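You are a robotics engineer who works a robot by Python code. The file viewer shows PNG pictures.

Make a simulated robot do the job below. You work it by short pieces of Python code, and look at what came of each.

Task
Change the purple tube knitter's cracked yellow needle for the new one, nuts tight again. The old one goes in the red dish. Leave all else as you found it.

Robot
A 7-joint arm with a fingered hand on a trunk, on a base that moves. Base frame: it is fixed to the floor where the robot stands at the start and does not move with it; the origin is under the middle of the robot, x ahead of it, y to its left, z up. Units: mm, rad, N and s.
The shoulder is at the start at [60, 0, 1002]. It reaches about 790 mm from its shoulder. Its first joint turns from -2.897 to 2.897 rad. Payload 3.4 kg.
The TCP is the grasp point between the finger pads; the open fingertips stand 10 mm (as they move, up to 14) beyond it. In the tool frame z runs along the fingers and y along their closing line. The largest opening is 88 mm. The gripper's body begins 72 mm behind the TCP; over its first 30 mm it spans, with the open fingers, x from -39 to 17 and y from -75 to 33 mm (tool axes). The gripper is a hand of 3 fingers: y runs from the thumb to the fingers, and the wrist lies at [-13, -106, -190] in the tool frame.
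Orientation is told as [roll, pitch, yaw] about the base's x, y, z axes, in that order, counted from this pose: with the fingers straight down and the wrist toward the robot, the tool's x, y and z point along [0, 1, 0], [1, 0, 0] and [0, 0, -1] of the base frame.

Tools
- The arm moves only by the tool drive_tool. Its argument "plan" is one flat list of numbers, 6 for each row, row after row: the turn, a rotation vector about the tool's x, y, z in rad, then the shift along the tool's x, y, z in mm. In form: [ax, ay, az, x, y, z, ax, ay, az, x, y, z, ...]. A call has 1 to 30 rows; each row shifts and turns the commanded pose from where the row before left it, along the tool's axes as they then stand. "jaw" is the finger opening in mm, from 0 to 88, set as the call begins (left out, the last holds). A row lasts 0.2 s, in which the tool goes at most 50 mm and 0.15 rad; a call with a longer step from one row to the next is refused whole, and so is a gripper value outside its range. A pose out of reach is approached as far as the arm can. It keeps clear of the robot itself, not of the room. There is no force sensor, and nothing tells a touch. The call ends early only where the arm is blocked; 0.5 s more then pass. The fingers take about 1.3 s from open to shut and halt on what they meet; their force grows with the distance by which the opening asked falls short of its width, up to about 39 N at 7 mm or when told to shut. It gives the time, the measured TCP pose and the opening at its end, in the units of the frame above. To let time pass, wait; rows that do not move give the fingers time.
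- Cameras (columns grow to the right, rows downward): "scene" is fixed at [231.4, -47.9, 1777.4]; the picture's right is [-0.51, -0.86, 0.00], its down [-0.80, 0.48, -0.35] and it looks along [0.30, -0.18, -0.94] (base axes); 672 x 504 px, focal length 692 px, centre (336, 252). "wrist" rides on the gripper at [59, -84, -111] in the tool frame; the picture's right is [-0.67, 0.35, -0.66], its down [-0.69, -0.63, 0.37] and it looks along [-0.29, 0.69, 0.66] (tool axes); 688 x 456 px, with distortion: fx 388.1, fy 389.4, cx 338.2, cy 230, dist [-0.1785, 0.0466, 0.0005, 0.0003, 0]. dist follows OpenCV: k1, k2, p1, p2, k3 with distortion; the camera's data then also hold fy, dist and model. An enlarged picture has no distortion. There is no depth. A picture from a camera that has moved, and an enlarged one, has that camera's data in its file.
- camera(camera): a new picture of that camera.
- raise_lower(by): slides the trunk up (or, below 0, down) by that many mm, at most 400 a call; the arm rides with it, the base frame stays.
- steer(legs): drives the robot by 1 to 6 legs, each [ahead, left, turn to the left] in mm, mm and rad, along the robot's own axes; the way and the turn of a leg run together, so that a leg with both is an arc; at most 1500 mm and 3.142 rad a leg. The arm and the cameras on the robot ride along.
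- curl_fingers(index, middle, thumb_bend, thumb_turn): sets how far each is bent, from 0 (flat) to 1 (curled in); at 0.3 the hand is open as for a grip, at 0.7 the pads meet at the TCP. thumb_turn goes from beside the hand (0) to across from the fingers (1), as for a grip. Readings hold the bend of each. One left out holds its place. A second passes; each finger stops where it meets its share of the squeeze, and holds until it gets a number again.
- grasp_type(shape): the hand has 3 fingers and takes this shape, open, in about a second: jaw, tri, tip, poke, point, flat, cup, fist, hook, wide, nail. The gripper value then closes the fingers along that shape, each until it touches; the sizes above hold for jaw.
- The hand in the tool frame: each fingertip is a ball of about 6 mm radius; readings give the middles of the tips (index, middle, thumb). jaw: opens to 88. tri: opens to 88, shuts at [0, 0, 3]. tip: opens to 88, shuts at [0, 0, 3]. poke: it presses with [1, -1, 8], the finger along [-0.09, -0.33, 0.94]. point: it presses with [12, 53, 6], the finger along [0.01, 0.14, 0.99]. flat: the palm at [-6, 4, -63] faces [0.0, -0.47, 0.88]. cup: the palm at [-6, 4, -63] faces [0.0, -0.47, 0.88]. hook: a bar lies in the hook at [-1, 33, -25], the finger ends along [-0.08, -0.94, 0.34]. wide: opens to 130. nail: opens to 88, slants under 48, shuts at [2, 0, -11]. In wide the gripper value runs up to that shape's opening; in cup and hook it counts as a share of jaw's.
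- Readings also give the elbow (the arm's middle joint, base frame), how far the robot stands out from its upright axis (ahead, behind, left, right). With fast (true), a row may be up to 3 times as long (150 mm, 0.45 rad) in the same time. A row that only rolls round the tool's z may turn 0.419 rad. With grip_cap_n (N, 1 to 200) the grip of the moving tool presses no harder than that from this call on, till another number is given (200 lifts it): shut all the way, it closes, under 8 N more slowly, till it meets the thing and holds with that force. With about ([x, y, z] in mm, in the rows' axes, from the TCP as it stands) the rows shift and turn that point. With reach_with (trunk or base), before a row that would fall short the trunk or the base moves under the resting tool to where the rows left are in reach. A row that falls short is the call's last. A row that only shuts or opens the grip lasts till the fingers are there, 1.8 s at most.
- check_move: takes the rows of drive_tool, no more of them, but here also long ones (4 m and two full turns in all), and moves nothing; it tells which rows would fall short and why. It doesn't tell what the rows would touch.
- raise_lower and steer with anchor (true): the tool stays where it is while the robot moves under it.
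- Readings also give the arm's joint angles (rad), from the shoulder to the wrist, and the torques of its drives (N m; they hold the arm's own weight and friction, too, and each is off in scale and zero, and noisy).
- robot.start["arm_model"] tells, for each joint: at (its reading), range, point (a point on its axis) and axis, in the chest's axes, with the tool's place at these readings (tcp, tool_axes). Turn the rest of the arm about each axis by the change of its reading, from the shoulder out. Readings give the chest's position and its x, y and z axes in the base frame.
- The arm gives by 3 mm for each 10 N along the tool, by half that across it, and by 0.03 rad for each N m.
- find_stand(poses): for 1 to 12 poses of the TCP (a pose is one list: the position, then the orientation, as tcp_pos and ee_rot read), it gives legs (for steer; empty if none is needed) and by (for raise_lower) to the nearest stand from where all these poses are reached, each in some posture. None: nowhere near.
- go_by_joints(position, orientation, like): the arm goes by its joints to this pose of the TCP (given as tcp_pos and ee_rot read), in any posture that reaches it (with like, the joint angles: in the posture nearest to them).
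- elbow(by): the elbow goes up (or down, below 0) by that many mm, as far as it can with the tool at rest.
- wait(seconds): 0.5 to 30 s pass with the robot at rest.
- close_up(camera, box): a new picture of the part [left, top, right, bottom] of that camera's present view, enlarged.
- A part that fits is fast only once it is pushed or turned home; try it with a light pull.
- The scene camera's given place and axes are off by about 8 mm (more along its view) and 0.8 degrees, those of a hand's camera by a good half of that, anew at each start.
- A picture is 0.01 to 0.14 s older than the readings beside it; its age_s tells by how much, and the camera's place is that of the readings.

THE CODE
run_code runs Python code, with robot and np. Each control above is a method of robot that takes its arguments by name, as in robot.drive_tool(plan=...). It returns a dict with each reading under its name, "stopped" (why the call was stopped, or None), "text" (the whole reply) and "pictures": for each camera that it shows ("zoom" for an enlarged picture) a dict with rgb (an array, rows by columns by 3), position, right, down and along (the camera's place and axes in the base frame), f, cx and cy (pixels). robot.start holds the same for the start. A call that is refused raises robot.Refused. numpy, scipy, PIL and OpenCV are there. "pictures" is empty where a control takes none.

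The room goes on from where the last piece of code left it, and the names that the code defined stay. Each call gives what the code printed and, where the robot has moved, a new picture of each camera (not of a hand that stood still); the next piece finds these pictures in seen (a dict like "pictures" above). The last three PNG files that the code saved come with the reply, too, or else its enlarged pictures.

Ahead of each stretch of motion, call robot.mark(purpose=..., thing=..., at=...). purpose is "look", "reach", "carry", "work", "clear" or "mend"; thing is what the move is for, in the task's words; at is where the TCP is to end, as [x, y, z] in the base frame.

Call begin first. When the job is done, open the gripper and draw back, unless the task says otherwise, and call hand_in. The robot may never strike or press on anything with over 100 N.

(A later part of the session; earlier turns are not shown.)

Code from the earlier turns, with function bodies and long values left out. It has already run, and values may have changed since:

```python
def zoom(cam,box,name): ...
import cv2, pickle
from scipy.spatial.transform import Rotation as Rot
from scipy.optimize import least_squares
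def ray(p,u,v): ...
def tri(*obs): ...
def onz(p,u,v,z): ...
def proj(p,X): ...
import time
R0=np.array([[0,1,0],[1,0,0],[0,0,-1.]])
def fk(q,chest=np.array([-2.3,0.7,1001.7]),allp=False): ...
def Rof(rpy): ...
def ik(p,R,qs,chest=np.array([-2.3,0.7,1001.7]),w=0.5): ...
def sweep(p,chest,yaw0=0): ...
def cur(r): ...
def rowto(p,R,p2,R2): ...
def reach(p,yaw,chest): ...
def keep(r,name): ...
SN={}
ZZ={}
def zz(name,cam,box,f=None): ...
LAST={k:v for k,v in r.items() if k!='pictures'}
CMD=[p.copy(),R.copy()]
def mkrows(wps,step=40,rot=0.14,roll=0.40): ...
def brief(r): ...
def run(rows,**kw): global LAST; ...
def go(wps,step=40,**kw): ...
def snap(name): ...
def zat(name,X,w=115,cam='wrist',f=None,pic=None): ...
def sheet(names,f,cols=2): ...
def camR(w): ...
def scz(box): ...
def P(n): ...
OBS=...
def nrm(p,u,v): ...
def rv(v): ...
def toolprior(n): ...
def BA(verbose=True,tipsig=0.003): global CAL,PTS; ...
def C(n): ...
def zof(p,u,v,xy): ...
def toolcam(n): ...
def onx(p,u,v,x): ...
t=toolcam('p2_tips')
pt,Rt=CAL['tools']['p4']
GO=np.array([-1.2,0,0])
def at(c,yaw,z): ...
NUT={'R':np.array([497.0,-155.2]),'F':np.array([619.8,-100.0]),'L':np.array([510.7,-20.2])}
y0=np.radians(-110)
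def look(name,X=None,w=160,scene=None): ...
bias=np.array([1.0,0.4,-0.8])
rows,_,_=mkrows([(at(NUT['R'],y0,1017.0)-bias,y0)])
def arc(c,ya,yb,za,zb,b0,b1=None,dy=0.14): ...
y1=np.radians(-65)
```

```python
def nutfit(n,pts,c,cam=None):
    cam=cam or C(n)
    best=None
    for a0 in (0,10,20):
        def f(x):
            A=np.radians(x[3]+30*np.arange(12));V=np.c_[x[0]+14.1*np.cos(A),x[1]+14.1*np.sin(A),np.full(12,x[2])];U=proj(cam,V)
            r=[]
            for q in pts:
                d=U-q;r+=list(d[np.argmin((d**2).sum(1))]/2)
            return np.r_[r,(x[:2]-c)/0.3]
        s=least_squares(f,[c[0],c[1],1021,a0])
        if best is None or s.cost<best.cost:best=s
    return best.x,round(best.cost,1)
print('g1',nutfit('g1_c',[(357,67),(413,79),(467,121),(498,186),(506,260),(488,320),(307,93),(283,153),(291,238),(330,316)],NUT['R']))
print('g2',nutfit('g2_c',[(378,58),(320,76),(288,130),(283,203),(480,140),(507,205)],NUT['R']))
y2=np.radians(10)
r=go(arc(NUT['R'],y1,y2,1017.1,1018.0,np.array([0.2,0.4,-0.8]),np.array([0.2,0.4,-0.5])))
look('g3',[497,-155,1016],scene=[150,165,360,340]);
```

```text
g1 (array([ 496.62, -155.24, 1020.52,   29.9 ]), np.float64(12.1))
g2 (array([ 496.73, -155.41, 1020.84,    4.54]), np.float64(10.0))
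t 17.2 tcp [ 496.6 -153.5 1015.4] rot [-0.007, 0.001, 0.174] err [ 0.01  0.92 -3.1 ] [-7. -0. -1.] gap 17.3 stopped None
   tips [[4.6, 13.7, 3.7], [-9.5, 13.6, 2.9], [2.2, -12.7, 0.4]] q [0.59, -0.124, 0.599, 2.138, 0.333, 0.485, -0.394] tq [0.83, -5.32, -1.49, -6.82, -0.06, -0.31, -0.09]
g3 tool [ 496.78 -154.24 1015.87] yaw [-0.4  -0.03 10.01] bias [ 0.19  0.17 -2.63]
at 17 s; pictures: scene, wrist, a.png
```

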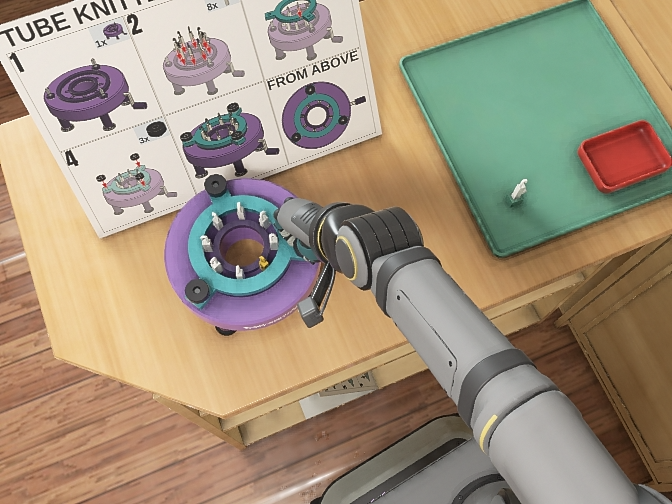

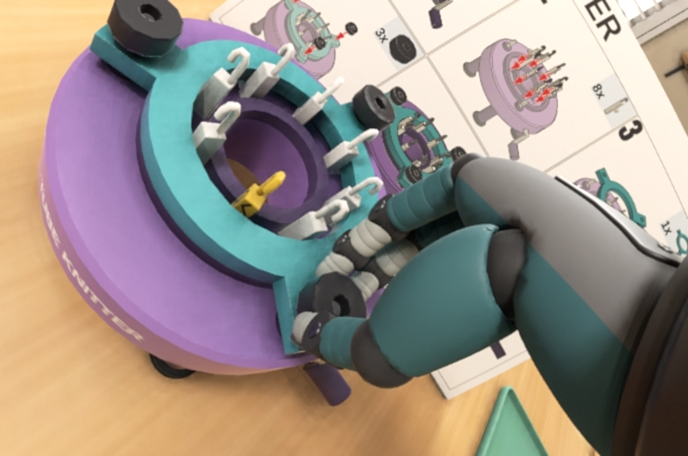

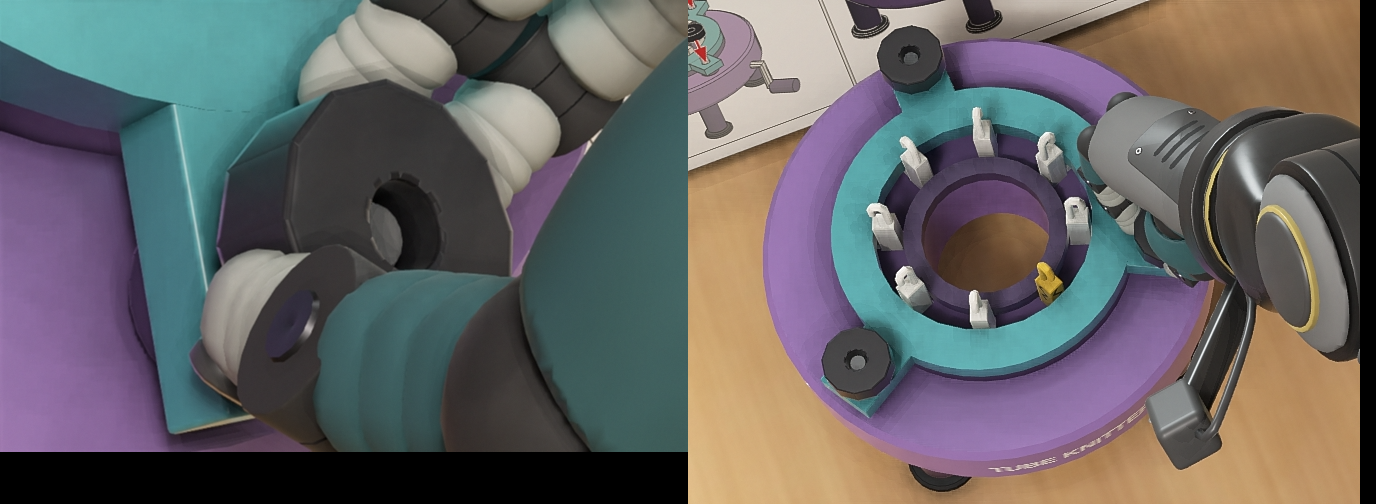

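```python
zat('g3_F',PTS['nF']);zat('g3_L',PTS['nL']);zat('g3_Y',[505,-105,1015]);zat('g3_sh',PTS['sCo'])
sheet(['g3_F','g3_L','g3_Y','g3_sh'],'a.png')
OBS['tA']+=[('g1_c',122,239),('g2_c',166,92)];OBS['tB']+=[('g3_c',175,104),('g2_c',152,345)];OBS['tD']+=[('g1_c',305,86)];OBS['nR']+=[('g1_c',398,211)]
BA(False)
print(PTS['nR'],PTS['tA'],PTS['tB'])
print('g1',nutfit('g1_c',[(357,67),(413,79),(467,121),(498,186),(506,260),(488,320),(307,93),(283,153),(291,238),(330,316)],PTS['nR'][:2]))
print('g2',nutfit('g2_c',[(378,58),(320,76),(288,130),(283,203),(480,140),(507,205)],PTS['nR'][:2]))
print('g3',nutfit('g3_c',[(384,79),(329,94),(293,143),(284,218),(439,102),(486,158),(511,227)],PTS['nR'][:2]))
```

```text
[ 496.82 -155.65 1019.95] [ 516.  -149.8 1004.9] [ 496.68 -135.62 1005.24]
g1 (array([ 496.5 , -155.79, 1020.08,   29.94]), np.float64(12.1))
g2 (array([ 496.76, -155.84, 1020.18,    4.56]), np.float64(9.0))
g3 (array([ 496.99, -155.84, 1019.86,   18.07]), np.float64(4.7))
at 17 s; pictures: a.png
```

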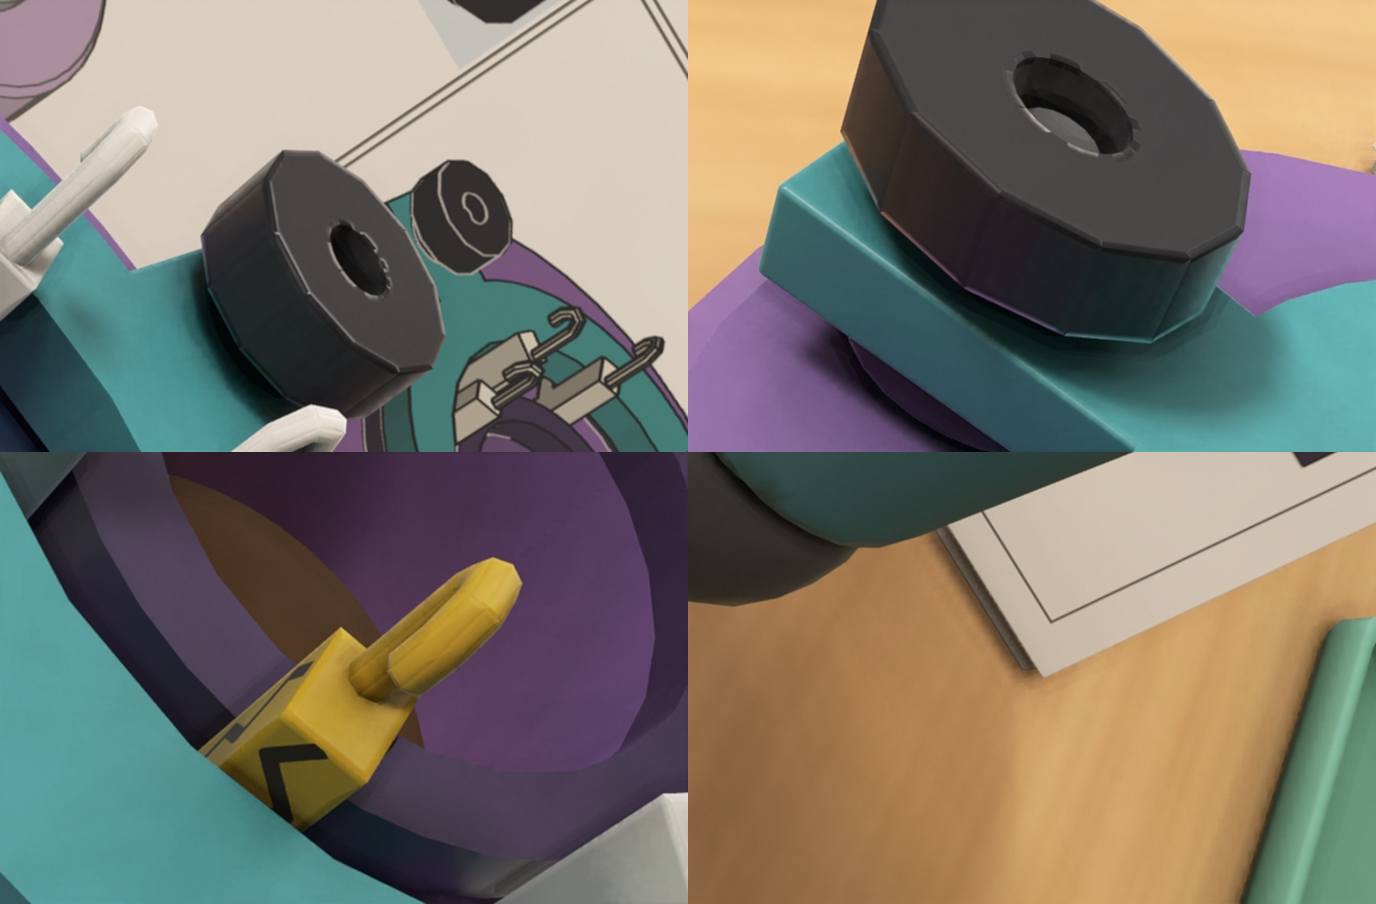

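```python
OBS['nF']+=[('g3_F',360,260)];OBS['nL']+=[('g3_L',385,106)];OBS['Ya']+=[('g3_Y',285,257)];OBS['Yb']+=[('g3_Y',366,330)]
OBS['sCo']+=[('g3_sh',354,225)];OBS['sFr']+=[('g3_sh',363,169)]
OBS['Yd']=[('g3_Y',342,176),('p3_Y',172,288),('p2_Y',251,200),('z4',321,348)]
OBS['Yc']=[('p2_Y',316,233),('g3_Y',420,242)]
OBS['tC']+=[('g3_c',242,413)]
OBS['fA']=[('g3_F',134,270),('p2_F',135,216)]
OBS['lA']=[('g3_L',567,316),('p2_L',366,263)]
BA()
print('g3',nutfit('g3_c',[(384,79),(329,94),(293,143),(284,218),(439,102),(486,158),(511,227)],PTS['nR'][:2]))
```

```text
he [ 0.56 -0.8   0.43 -1.08  4.47 -0.4 ] [0.48 0.54 0.66 1.75 1.65 2.1 ] scene [-4.96  8.34  5.36  4.88  5.39  3.47] cost 56.78657462775444 258
g1 [ 0.09 -0.21 -0.15  0.05 -0.03  0.19]
g2 [ 0.06  0.17 -0.08  0.04  0.04  0.1 ]
g3 [0.15 0.84 0.44 1.11 0.05 1.03]
p1 [-0.29 -0.03 -0.34 -0.17  1.16  0.01]
p2 [ 0.01  0.33 -0.48 -0.34  0.23  0.3 ]
p3 [ 0.01 -0.12  0.5  -0.63 -0.3  -0.73]
p4 [-0.06 -0.67  0.42 -0.82  0.   -0.05]
start [ 0.05 -0.25 -0.29 -0.29  0.15 -0.69]
nR [ 496.83 -155.61 1019.87] [0.32 0.35 0.59] [0.7 0.9 2.  1.  1.6 0.6]
nF [ 620.66 -100.59 1020.49] [0.85 0.49 0.92] [0.5 0.6 0.6 0.8 1.6]
nL [ 510.49  -21.15 1020.76] [0.81 0.81 1.06] [0.4 0.6 0.2]
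tA [ 516.1  -149.7  1004.89] [0.33 0.39 0.69] [0.3 1.5 0.1 1.5 0.7]
tB [ 496.76 -135.56 1005.21] [0.34 0.37 0.61] [0.5 0.6 0.9 0.4 0.5]
tC [ 477.99 -158.39 1009.09] [0.56 0.45 1.07] [4.1 2.6 1.9]
tD [ 498.52 -173.29 1004.19] [0.33 0.36 0.63] [0.9 0.9 1. ]
sA [ 657.59 -304.87  942.77] [0.7  0.95 1.23] [0.5 0.1 0.1 0.7 0.6]
sB [ 667.23 -235.51  942.84] [0.75 0.81 1.27] [0.6 0.4 0.5 0.6 0.3 0.5]
sC [ 692.02 -274.17  995.62] [1.23 0.94 1.4 ] [0.3 0.2 0.5 0.9]
sFr [ 633.22 -345.58  910.75] [0.7  0.98 1.19] [1.1 0.8 1.9 0.2 0.2 0.5]
sCo [ 628.68 -353.96  904.82] [0.71 1.01 1.21] [1.1 0.6 1.  0.5 0.6 0.3]
Na [ 443.59 -449.53  952.75] [0.65 0.58 0.99] [0.2 0.8 0.4 0.5]
Nb [ 442.04 -458.08  952.43] [0.67 0.6  1.  ] [0.8 0.5 0.7 0.8]
Nc [ 448.81 -459.06  952.91] [0.66 0.6  1.  ] [0.3 0.6 0.6 0.2]
Nd [ 450.91 -450.74  952.61] [0.67 0.65 1.01] [0.6 0.4 0.8]
Ha [ 440.16 -444.53  905.31] [0.65 0.62 1.07] [0.3 0.5 0.5 0.2]
Hd [ 455.42 -446.83  905.06] [0.71 0.98 1.27] [0.1 0.1]
Ya [ 499.28 -101.4  1012.95] [0.42 0.43 0.74] [3.6 0.7 0.7 1. ]
Yb [ 501.27 -108.27 1012.39] [0.41 0.42 0.74] [3.8 0.2 2.6 0.8]
Yd [ 507.53  -99.22 1012.75] [0.43 0.43 0.74] [0.7 1.3 1.2 1.8]
Yc [ 509.2  -105.72 1013.07] [0.72 0.43 1.02] [0.2 0.1]
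fA [ 603.43  -87.71 1007.36] [1.34 0.55 1.16] [0.4 0.5]
lA [ 527.48  -31.34 1006.11] [1.2  0.97 1.44] [0.1 0.2]
tips [ 0.83  0.58  0.52  0.69 -0.44  0.84]
g3 (array([ 496.96, -155.74, 1020.18,   18.06]), np.float64(3.6))
at 17 s; pictures: none, as the robot has not moved
```

```python
del OBS['tC'];OBS['Ya']=OBS['Ya'][1:];OBS['Yb']=OBS['Yb'][1:];BA(False)
NUT={k:PTS['n'+k][:2].copy() for k in 'RFL'};print(NUT)
Z=[[0.]*6]
bA=np.array([1.1,0.2,-1.3]);bB=np.array([0.1,0.3,-1.0])
def yawnow(): return Rot.from_matrix(CMD[1]@R0.T).as_euler('xyz')[2]
def swing(c,yb,z,b0,b1,jaw=36,za=None):
    rows,_,_=mkrows(arc(c,yawnow(),yb,z if za is None else za,z,b0,b1,dy=0.148));return run(Z+rows,jaw=jaw)
def stroke(c,yb,za,zb,b0,b1,cap=15):
    rows,_,_=mkrows(arc(c,yawnow(),yb,za,zb,b0,b1,dy=0.14));return run(Z+rows,jaw=0,grip_cap_n=cap)
swing(NUT['R'],y0,1017.8,bB,bA)
stroke(NUT['R'],y2,1017.8,1018.6,bA,bB)
look('g4',[497,-155,1016])
swing(NUT['R'],y0,1018.4,bB,bA)
stroke(NUT['R'],y2,1018.4,1019.2,bA,bB)
look('g5',[497,-155,1016])
sheet(['g3_c','g4_c','g5_c'],'a.png')
```

```text
{'R': array([ 496.78, -155.68]), 'F': array([ 620.96, -100.69]), 'L': array([510.99, -20.96])}
t 22.0 tcp [ 495.9 -155.7 1015.3] rot [-0.004, -0.002, -1.919] err [-0.91  0.59 -3.8 ] [-1.  4.  1.] gap 34.6 stopped None
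   tips [[5.1, 23.5, 3.2], [-9.7, 24.0, 3.9], [0.4, -25.4, 2.3]] q [2.023, -0.812, 1.888, 1.438, 0.14, 1.593, 1.82] tq [0.64, 11.28, -3.44, -4.68, -0.31, 0.13, 0.02]
t 26.7 tcp [ 496.1 -157.2 1017.7] rot [-0.001, 0.0, 0.171] err [-0.37 -2.4  -1.9 ] [-1. -0. -4.] gap 18.8 stopped None
   tips [[4.5, 16.5, 2.2], [-9.2, 13.3, 3.1], [0.5, -17.4, 1.9]] q [0.541, -0.124, 0.541, 2.135, 0.332, 0.496, -0.396] tq [-1.2, -6.12, 0.52, -5.39, 0.41, 0.13, 0.09]
g4 tool [ 496.11 -157.82 1017.62] yaw [-0.01  0.05  9.78] bias [-0.37 -3.02 -1.98]
t 31.9 tcp [ 496.1 -157.8 1017.9] rot [0.0, -0.005, -1.914] err [-0.71 -1.51 -1.8 ] [-5.  2.  6.] gap 34.7 stopped None
   tips [[5.1, 24.3, 4.3], [-10.6, 23.8, 3.2], [-0.3, -25.4, 3.6]] q [0.284, 0.588, 0.864, 1.445, -0.824, 1.852, 2.52] tq [-0.31, -11.77, 2.03, -4.82, -0.26, 0.27, 0.07]
t 36.2 tcp [ 496.8 -157.5 1019.7] rot [-0.01, -0.004, 0.171] err [ 0.33 -2.7  -0.5 ] [-9. -6. -4.] gap 16.3 stopped None
   tips [[5.4, 16.2, 3.9], [-9.0, 11.9, 4.4], [1.2, -16.8, 3.3]] q [0.431, -0.122, 0.442, 2.136, 0.284, 0.485, -0.36] tq [-1.21, -5.25, 0.73, -6.09, 0.45, 0.17, 0.07]
g5 tool [ 497.05 -157.2  1019.13] yaw [-0.53 -0.2   9.82] bias [ 0.58 -2.4  -1.07]
at 36 s; pictures: scene, wrist, a.png
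```

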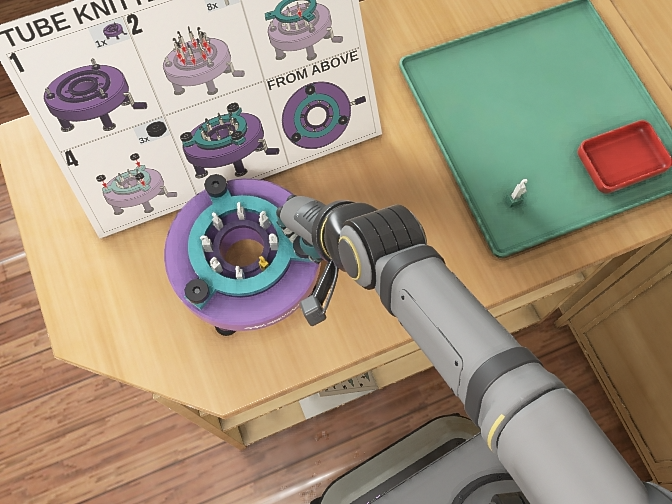

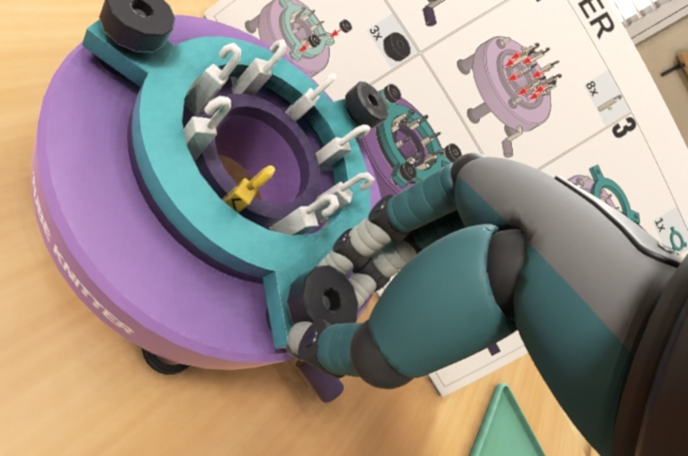

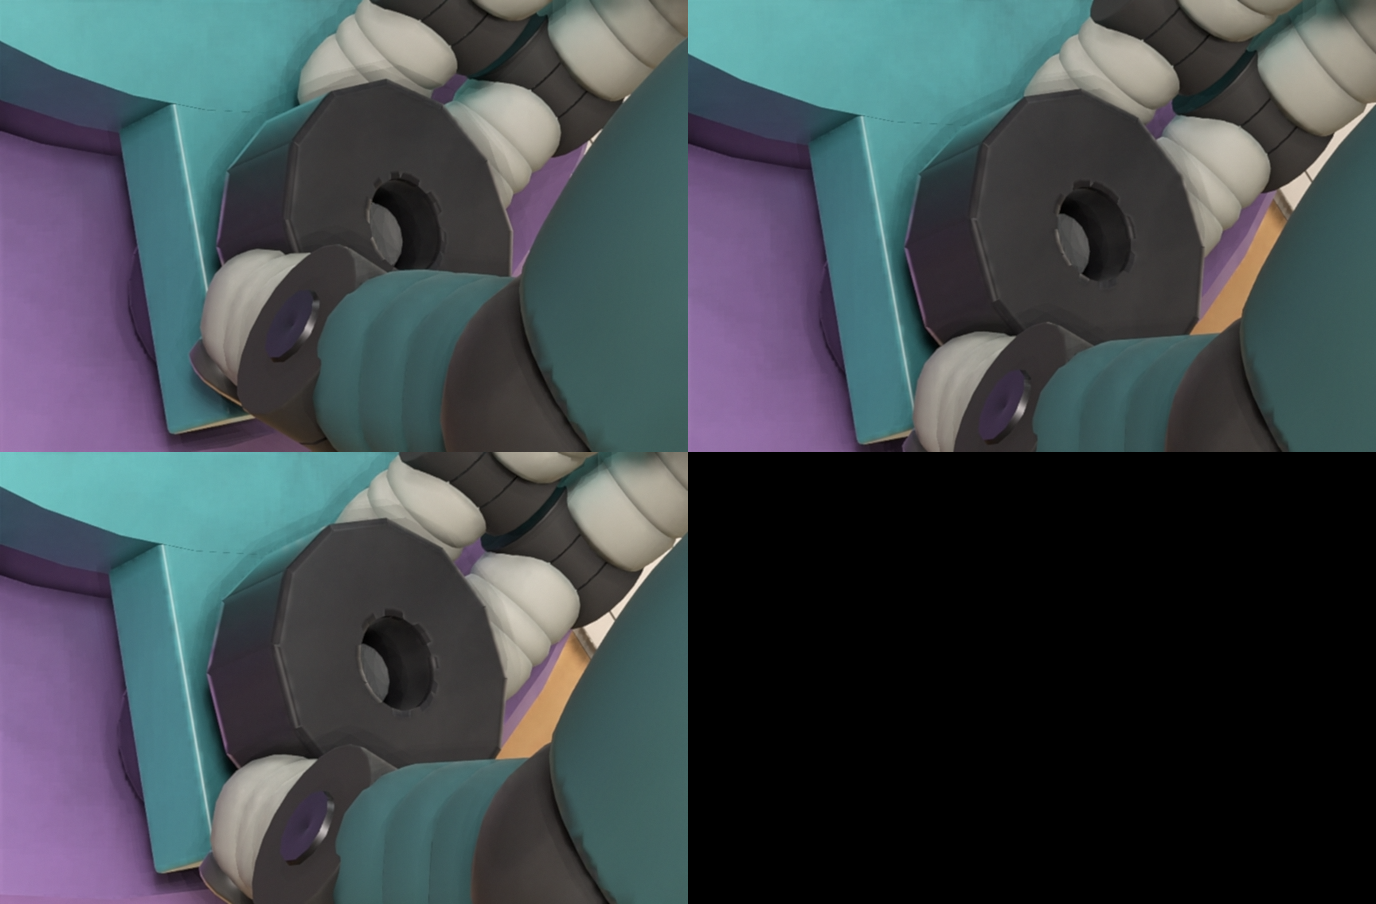

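```python
swing(NUT['R'],y0,1018.3,bB,bA)
stroke(NUT['R'],y2,1018.3,1020.8,bA,bB,cap=12)
look('g6',[497,-155,1016])
sheet(['g5_c','g6_c'],'a.png')
```

```text
t 40.7 tcp [ 494.9 -156.7 1016.6] rot [0.003, -0.004, -1.919] err [-1.91 -0.41 -3.  ] [-5. -1.  1.] gap 36.5 stopped None
   tips [[4.5, 23.7, 3.1], [-9.0, 23.5, 2.7], [-0.1, -25.6, 3.5]] q [0.278, 0.588, 0.853, 1.445, -0.82, 1.845, 2.524] tq [0.01, -11.62, 1.78, -5.37, -0.16, 0.37, 0.04]
t 45.1 tcp [ 496.5 -156.  1017.4] rot [-0.007, 0.0, 0.176] err [ 0.03 -1.2  -4.4 ] [-7. -1.  1.] gap 19.7 stopped None
   tips [[4.2, 15.4, 2.2], [-9.8, 12.9, 3.2], [-0.4, -18.3, 2.4]] q [0.421, -0.115, 0.435, 2.136, 0.284, 0.485, -0.358] tq [-0.62, -6.0, 0.18, -6.84, 0.3, -0.04, 0.04]
g6 tool [ 496.27 -156.09 1017.86] yaw [-0.42  0.01 10.05] bias [-0.21 -1.29 -3.94]
at 45 s; pictures: scene, wrist, a.png
```

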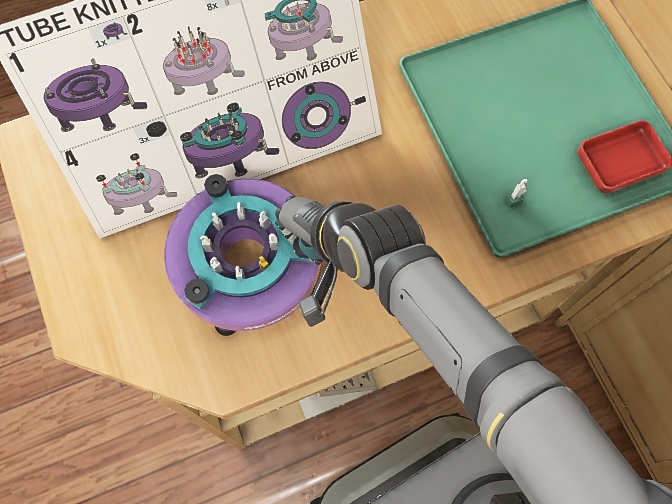

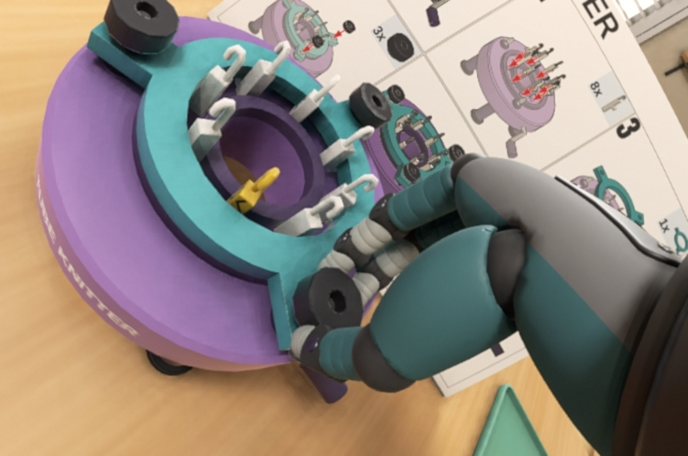

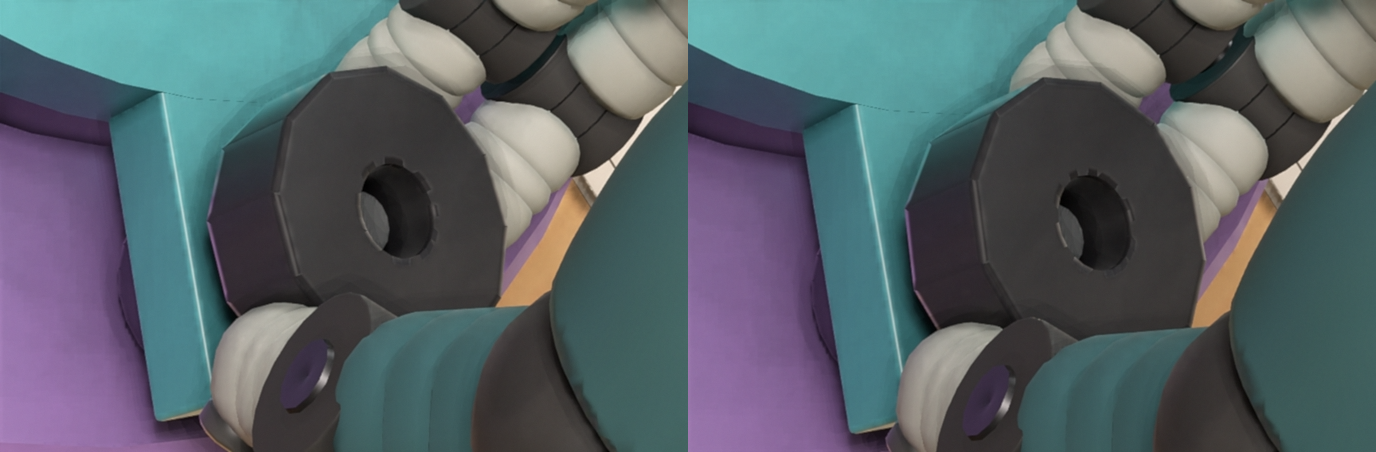

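```python
def gray(a): return cv2.GaussianBlur(cv2.cvtColor(a,cv2.COLOR_RGB2GRAY).astype(np.float32),(0,0),1.2)
def track(ref,uv,new,h=35,guess=None,s=60):
    a=gray(ZZ[ref][0]['rgb']);b=gray(ZZ[new][0]['rgb']);u,v=int(round(uv[0])),int(round(uv[1]))
    T=a[v-h:v+h+1,u-h:u+h+1];g=guess if guess is not None else (u,v)
    l=max(0,int(g[0])-h-s);t=max(0,int(g[1])-h-s)
    m=cv2.matchTemplate(b[t:t+2*(h+s)+1,l:l+2*(h+s)+1],T,cv2.TM_CCOEFF_NORMED);_,sc,_,(x,y)=cv2.minMaxLoc(m)
    return np.array([l+x+h+uv[0]-u,t+y+h+uv[1]-v],float),sc
def rise(new,ref,hole,corner,Xc,c):
    h,s1=track(ref,hole,new,62);k,s2=track(ref,corner,new,40)
    cam=C(new);d=proj(cam,Xc)[0]-k
    X=zof(cam,*(h+d),c);return X.round(2),round(s1,2),round(s2,2)
for n in ['g3','g4','g5','g6']: print(n,rise(n+'_c','g5_c',(397,210),(163,94),PTS['tB'],NUT['R']))
bA=np.array([-1.0,-0.4,-2.4]);bB=np.array([0.0,-0.6,-1.2])
zt=1021.3
for i in (7,8):
    swing(NUT['R'],y0,zt-2.6,bB,bA)
    stroke(NUT['R'],y2,zt-2.6,zt-0.8,bA,bB,cap=12)
    look('g%d'%i,[497,-155,1016]);X,_,_=rise('g%d_c'%i,'g5_c',(397,210),(163,94),PTS['tB'],NUT['R']);print(i,X)
    zt+=0.33
    if X[2]>zt+0.7:break
sheet(['g6_c','g%d_c'%i],'a.png')
```

```text
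g3 (array([ 496.93, -155.38, 1020.97]), 0.82, 0.99)
g4 (array([ 496.81, -155.62, 1021.09]), 0.96, 1.0)
g5 (array([ 496.79, -155.66, 1021.29]), 1.0, 1.0)
g6 (array([ 496.8 , -155.63, 1021.5 ]), 0.94, 1.0)
t 49.7 tcp [ 498.1 -155.5 1017.4] rot [0.001, -0.003, -1.921] err [-0.81  0.19 -3.7 ] [-3.  0. -1.] gap 36.0 stopped None
   tips [[4.6, 24.1, 3.0], [-8.4, 24.6, 3.0], [-0.4, -24.4, 2.4]] q [0.258, 0.588, 0.827, 1.429, -0.812, 1.845, 2.515] tq [-0.12, -11.86, 1.66, -5.33, -0.18, 0.36, 0.06]
t 54.3 tcp [ 494.6 -152.7 1017.5] rot [-0.005, -0.002, 0.176] err [-1.97  1.2  -4.2 ] [-5. -3.  1.] gap 19.5 stopped None
   tips [[4.8, 15.5, 3.4], [-9.5, 16.7, 3.1], [0.7, -16.1, 1.0]] q [0.398, -0.12, 0.415, 2.14, 0.288, 0.482, -0.36] tq [0.55, -5.38, -1.28, -6.39, -0.11, -0.29, -0.09]
g7 tool [ 494.62 -152.87 1018.16] yaw [-0.23 -0.12 10.08] bias [-1.95  1.04 -3.54]
7 [ 496.74 -155.76 1021.41]
t 59.2 tcp [ 497.5 -155.6 1017. ] rot [0.0, -0.003, -1.921] err [-1.41  0.09 -4.43] [-3.  1. -1.] gap 34.3 stopped None
   tips [[5.0, 24.1, 4.8], [-9.5, 23.5, 4.0], [0.3, -24.9, 3.1]] q [0.262, 0.593, 0.838, 1.424, -0.815, 1.854, 2.519] tq [0.29, -12.04, 2.13, -5.05, -0.21, 0.28, 0.04]
t 63.4 tcp [ 496.1 -153.6 1017.9] rot [-0.003, -0.001, 0.172] err [-0.47  0.3  -4.13] [-3. -2. -3.] gap 18.1 stopped None
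   tips [[5.4, 13.8, 3.1], [-8.5, 16.0, 3.7], [1.7, -17.0, 2.7]] q [0.438, -0.124, 0.452, 2.14, 0.298, 0.487, -0.363] tq [0.34, -6.06, -1.15, -6.79, -0.03, -0.26, -0.09]
g8 tool [ 496.22 -153.92 1017.97] yaw [-0.14 -0.13  9.83] bias [-0.35 -0.02 -4.06]
8 [ 496.82 -155.61 1021.23]
at 63 s; pictures: scene, wrist, a.png
```

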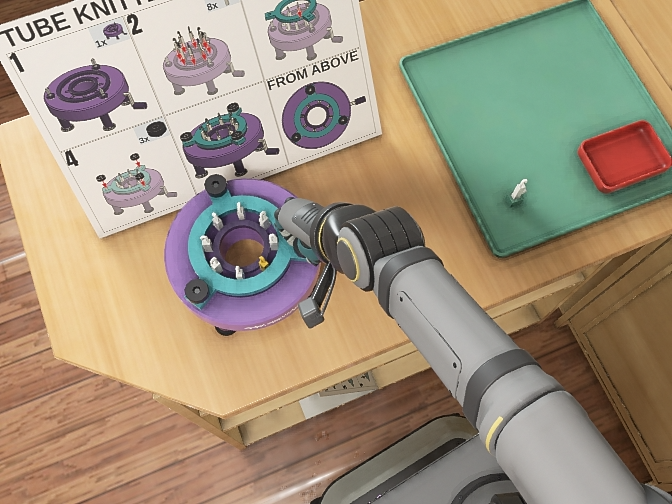

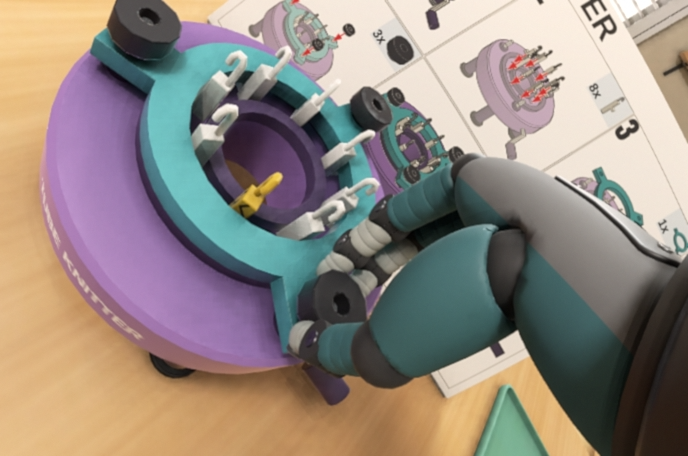

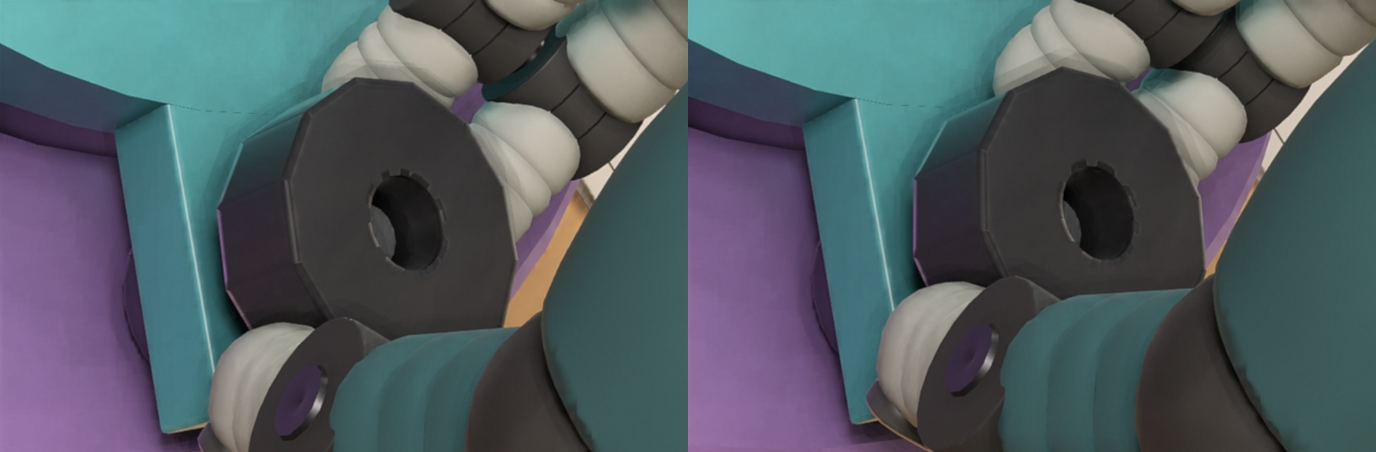

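```python
import re
def aim():
    # estimate the controller's start pose from check_move's fingertip report (rounded to mm; dithered)
    T=np.array(LAST['fingertips']);ds=[]
    for k in range(5):
        o=np.array([k*0.2-0.4,(k*2%5)*0.2-0.4,(k*3%5)*0.2-0.4])
        t=robot.check_move(plan=[0.,0.,0.]+[float(x) for x in CMD[1].T@o])['text']
        F=np.array(eval(t[t.index('[['):t.index(']]')+2]))
        ds.append((F-T@CMD[1].T).mean(0)-o)
    return np.mean(ds,0)
print('aim',aim(),'tracked',CMD[0],'measured',toolprior('g8')[0])
print(LAST['chest position'],LAST['trunk travel left (down, up)'],LAST['elbow'])
```

```text
aim [ 495.25 -154.28 1017.3 ] tracked [ 496.57 -153.9  1022.03] measured [ 496.22 -153.92 1017.97]
[34.9, -194.6, 1051.8] [-525.0, 65.0] [100.9, -181.8, 1314.7]
at 63 s; pictures: scene, wrist
```

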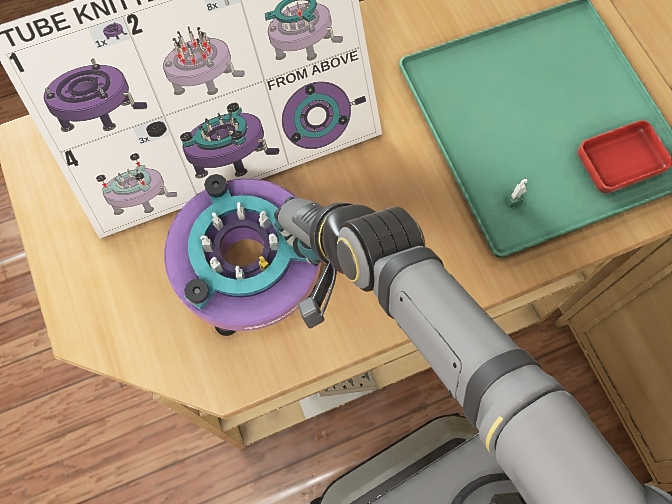

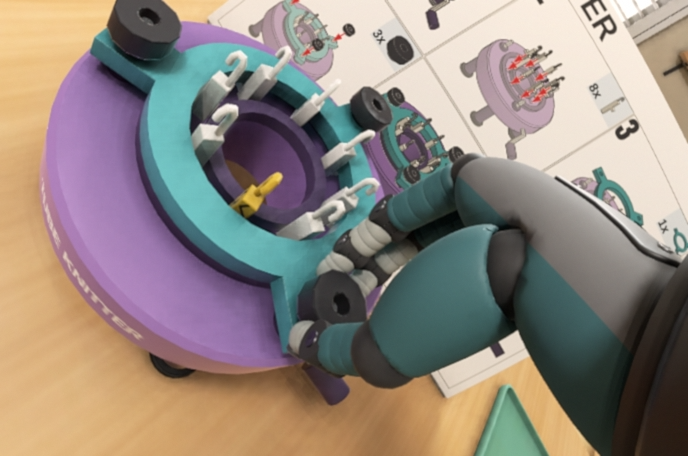

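```python
def sync():
    w=robot.camera(camera='wrist')['pictures']['wrist']
    SN['_']={'r':dict(LAST),'w':w};p,R=toolprior('_');CMD[0]=p.copy();CMD[1]=R.copy();return p,R
def brief(r):
    want=(CMD[0].copy(),CMD[1].copy());p,R=sync()
    print('t',r['t'],'tcp',p,'rpy',np.degrees(Rot.from_matrix(R@R0.T).as_euler('xyz')).round(1),'err',p-want[0],'gap',r['finger_gap'],'' if not r['stopped'] else r['stopped'])
    if VERB: print('   tips',r['fingertips'],'q',r['joint angles'],'tq',r['joint torques'])
VERB=True
p,R=sync()
robot.mark(purpose='work',thing='right nut: light pull to see if it is free',at=[496,-154,1021])
go([(p+[0,0,3],R,1.5)])
look('g9',[497,-155,1016])
sheet(['g8_c','g9_c'],'a.png')
```

```text
t 64.1 tcp [ 495.81 -153.43 1018.93] rpy [-0.1 -0.   9.8] err [-0.41  0.49 -2.04] gap 18.6 
   tips [[5.4, 13.8, 3.1], [-8.5, 16.0, 3.7], [-0.2, -17.9, 2.7]] q [0.436, -0.127, 0.45, 2.14, 0.3, 0.492, -0.363] tq [0.4, -8.99, -1.13, -7.97, 0.02, -0.47, -0.03]
g9 tool [ 495.81 -153.43 1018.93] yaw [-0.12 -0.02  9.83] bias [0. 0. 0.]
at 64 s; pictures: scene, wrist, a.png
```

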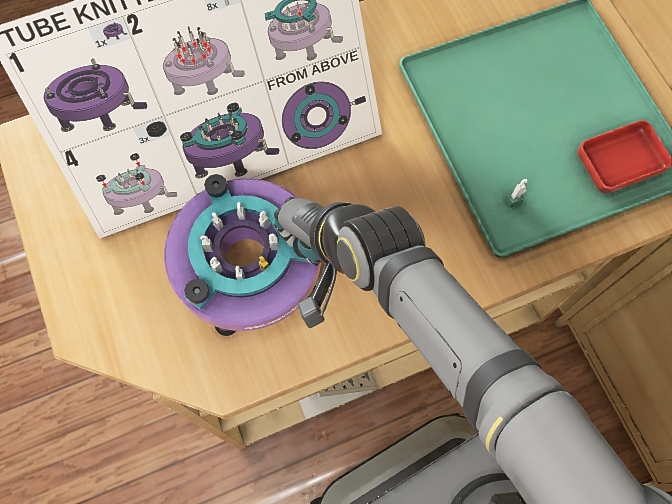

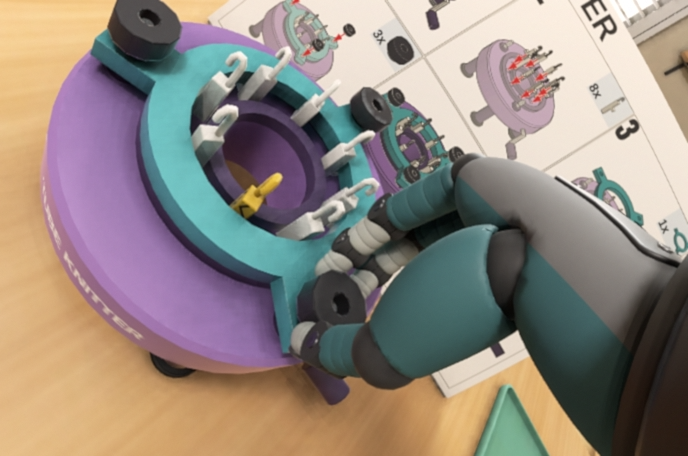

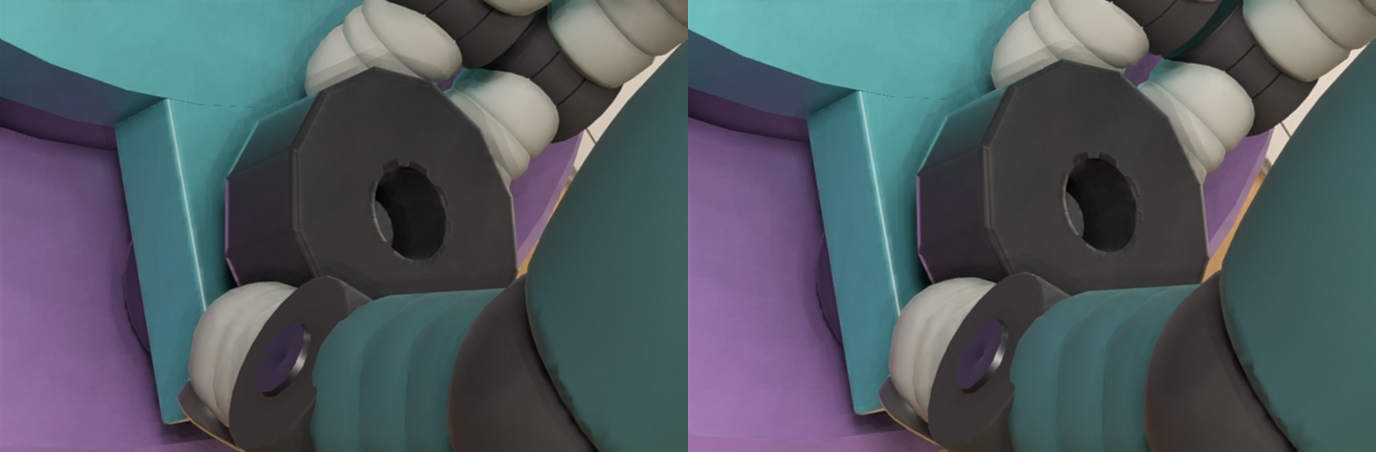

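```python
print('aim',aim(),CMD[0])
B0=np.zeros(3)
def arc2(c,yb,zfun,dy=0.14,nfix=3):
    # arc about c from the present pose; the present offset fades over the first rows
    ya=yawnow();n=int(np.ceil(abs(yb-ya)/dy));w=[]
    off=CMD[0]-at(c,ya,zfun(0));dR=Rot.from_matrix(CMD[1]@Rof([0,0,ya]).T).as_rotvec()
    for i in range(1,n+1):
        s=i/n;y=ya+(yb-ya)*s;k=max(0,1-i/nfix)
        w.append((at(c,y,zfun(s))+off*k,rv(dR*k)@Rof([0,0,y])))
    return w
def swing(c,yb,z,jaw=36):
    rows,_,_=mkrows(arc2(c,yb,lambda s:z,dy=0.145),rot=0.1499);return run(Z+rows,jaw=jaw)
def stroke(c,yb,z,dz=0.33,pull=0,cap=12):
    global EZ
    rows,pe,_=mkrows(arc2(c,yb,lambda s:z+dz*s+pull*max(0,(s-0.75)/0.25)),rot=0.1499);r=run(Z+rows,jaw=0,grip_cap_n=cap);EZ=CMD[0][2]-pe[2];return r
zt=1022.0
robot.mark(purpose='work',thing='right nut: unscrew',at=[497,-155,1019])
swing(NUT['R'],y0,zt-3)
stroke(NUT['R'],y2,zt-3,pull=3)
look('g10',[497,-155,1016])
sheet(['g9_c','g10_c'],'a.png')
```

```text
aim [ 495.57 -153.92 1020.3 ] [ 495.81 -153.43 1018.93]
t 68.6 tcp [ 498.27 -156.5  1020.76] rpy [   0.2   -0.  -110. ] err [ 0.37 -0.41  1.76] gap 36.8 
   tips [[5.2, 23.7, 2.9], [-10.7, 23.8, 2.9], [-0.1, -25.2, 2.3]] q [0.278, 0.593, 0.857, 1.426, -0.824, 1.855, 2.515] tq [-0.06, -11.69, 1.64, -5.33, -0.16, 0.37, 0.05]
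t 73.1 tcp [ 495.73 -154.43 1019.82] rpy [ 0.   0.5 10.1] err [-0.85  0.08 -2.51] gap 21.5 
   tips [[6.3, 14.5, 2.6], [-8.4, 14.9, 3.0], [0.0, -17.9, 2.9]] q [0.44, -0.115, 0.45, 2.122, 0.293, 0.508, -0.363] tq [0.25, -6.5, 0.09, -7.53, 0.1, -0.37, 0.07]
g10 tool [ 495.73 -154.43 1019.82] yaw [ 0.04  0.49 10.05] bias [0. 0. 0.]
at 73 s; pictures: scene, wrist, a.png
```

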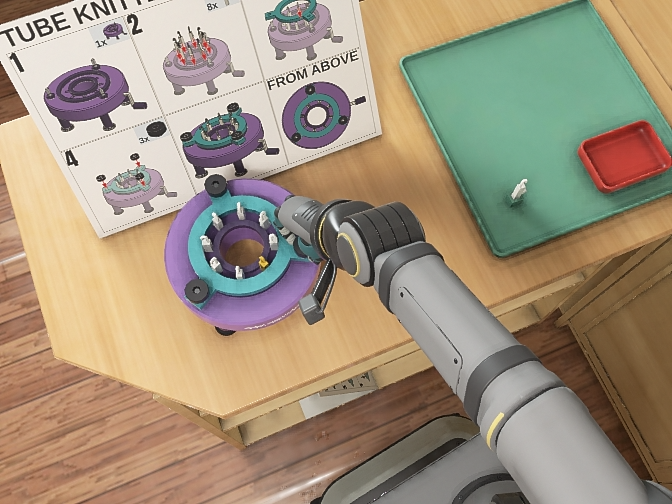

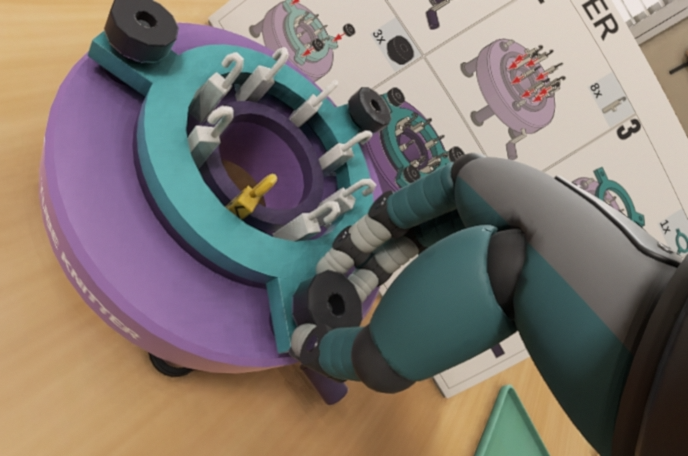

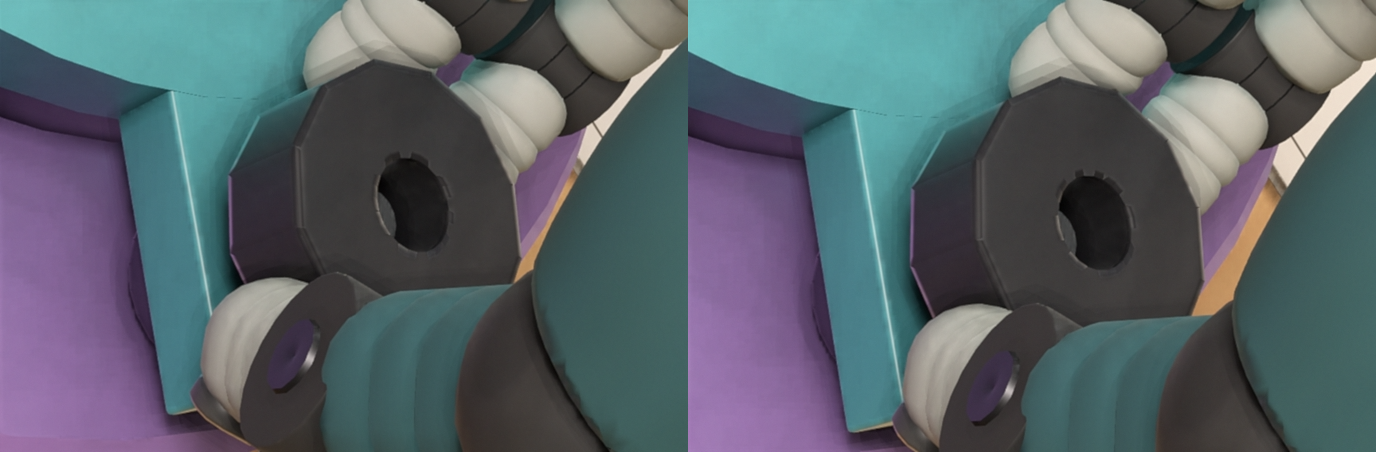

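```python
def cm_tips(row):
    t=robot.check_move(plan=[float(x) for x in row])['text'];return np.array(eval(t[t.index('[['):t.index(']]')+2]))
def aimpose():
    T=np.array(LAST['fingertips'])
    cols=[(cm_tips([0,0,0]+list(1900*e))-cm_tips([0,0,0]+list(-1900*e))).mean(0)/3800 for e in np.eye(3)]
    U,S,Vt=np.linalg.svd(np.array(cols).T);R=U@Vt;ds=[]
    for k in range(5):
        o=np.array([k*0.2-0.4,(k*2%5)*0.2-0.4,(k*3%5)*0.2-0.4])
        ds.append((cm_tips([0,0,0]+list(R.T@o))-T@R.T).mean(0)-o)
    return np.mean(ds,0),R
t0=time.time();pa,Ra=aimpose();print(pa,np.degrees(Rot.from_matrix(Ra@R0.T).as_euler('xyz')),time.time()-t0)
from scipy.ndimage import map_coordinates
def edgefit(n,segs_fn,x0,scale,prior,cam=None,iters=(14,8,5,3),mask=None,draw=None,thr=1.5):
    cam=cam or C(n);im=cv2.GaussianBlur(ZZ[n][0]['rgb'].astype(np.float32),(0,0),1.0);H,W=im.shape[:2];x=np.array(x0,float)
    ts=np.linspace(0.15,0.85,8)
    def pts(x):
        S=segs_fn(x);A=proj(cam,S[:,0]);B=proj(cam,S[:,1]);d=B-A;nn=np.c_[-d[:,1],d[:,0]]/np.linalg.norm(d,axis=1)[:,None]
        return (A[:,None]+d[:,None]*ts[None,:,None]).reshape(-1,2),np.repeat(nn,len(ts),0)
    for rad in iters:
        U,N=pts(x);o=np.arange(-rad-1,rad+1.01,0.5);Q=U[:,None]+N[:,None]*o[None,:,None]
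        v=np.stack([map_coordinates(im[...,c],[Q[...,1],Q[...,0]],order=1,mode='nearest') for c in range(3)],-1)
        g=np.linalg.norm(v[:,4:]-v[:,:-4],axis=2)/2;k=(g*np.exp(-(o[2:-2]/rad)**2/2)).argmax(1);gm=g[np.arange(len(k)),k]
        E=U+N*o[2:-2][k][:,None];ok=(gm>thr)&(E[:,0]>2)&(E[:,0]<W-3)&(E[:,1]>2)&(E[:,1]<H-3)
        if mask is not None: ok&=mask(E)
        w=np.minimum(gm,6)/6*ok
        s=least_squares(lambda y:np.r_[((pts(y)[0]-E)*N).sum(1)*w/1.5,prior(y)],x,x_scale=scale,loss='cauchy');x=s.x
    if draw is not None:
        I=ZZ[n][0]['rgb'].copy()
        for a,b in segs_fn(x):
            A=proj(cam,[a,b]);cv2.line(I,tuple((A[0]*16).astype(int)),tuple((A[1]*16).astype(int)),(255,255,0),1,cv2.LINE_AA,4)
        draw.append(I)
    return x,s.cost/max(1,ok.sum())
def nutsegs(x,r=14.15):
    A=np.radians(x[3]+30*np.arange(13));V=np.c_[x[0]+r*np.cos(A),x[1]+r*np.sin(A),np.full(13,x[2])];return np.stack([V[:-1],V[1:]],1)
def shifted(n,ref,uv,X):
    k,sc=track(ref,uv,n,40);cam=C(n);d=k-proj(cam,X)[0];cam['cx']+=d[0];cam['cy']+=d[1];return cam
D=[]
for n in ['g3','g4','g5','g6','g7','g8','g9','g10']:
    cam=shifted(n+'_c','g5_c',(163,94),PTS['tB']);c=NUT['R'];best=None
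    for a in (0,7,15,22):
        dd=[];x,e=edgefit(n+'_c',nutsegs,[c[0],c[1],1021.3,a],[1,1,1,5],lambda y:(y[:2]-c)/0.3,cam,mask=lambda E:E[:,1]<270,draw=dd)
        if best is None or e<best[1]:best=(x,e,dd[0])
    print(n,best[0],round(best[1],2));D.append(best[2])
sheet(D[4:],'a.png')
```

```text
Traceback (most recent call last):
  File "code29", line 12, in <module>
    t0=time.time();pa,Ra=aimpose();print(pa,np.degrees(Rot.from_matrix(Ra@R0.T).as_euler('xyz')),time.time()-t0)
                         ~~~~~~~^^
  File "code29", line 6, in aimpose
    cols=[(cm_tips([0,0,0]+list(1900*e))-cm_tips([0,0,0]+list(-1900*e))).mean(0)/3800 for e in np.eye(3)]
           ~~~~~~~^^^^^^^^^^^^^^^^^^^^^^
  File "code29", line 3, in cm_tips
    t=robot.check_move(plan=[float(x) for x in row])['text'];return np.array(eval(t[t.index('[['):t.index(']]')+2]))
      ~~~~~~~~~~~~~~~~^^^^^^^^^^^^^^^^^^^^^^^^^^^^^^
Refused: 1900.0 is not a number from -1500 to 1500
at 73 s; pictures: none, as the robot has not moved
```

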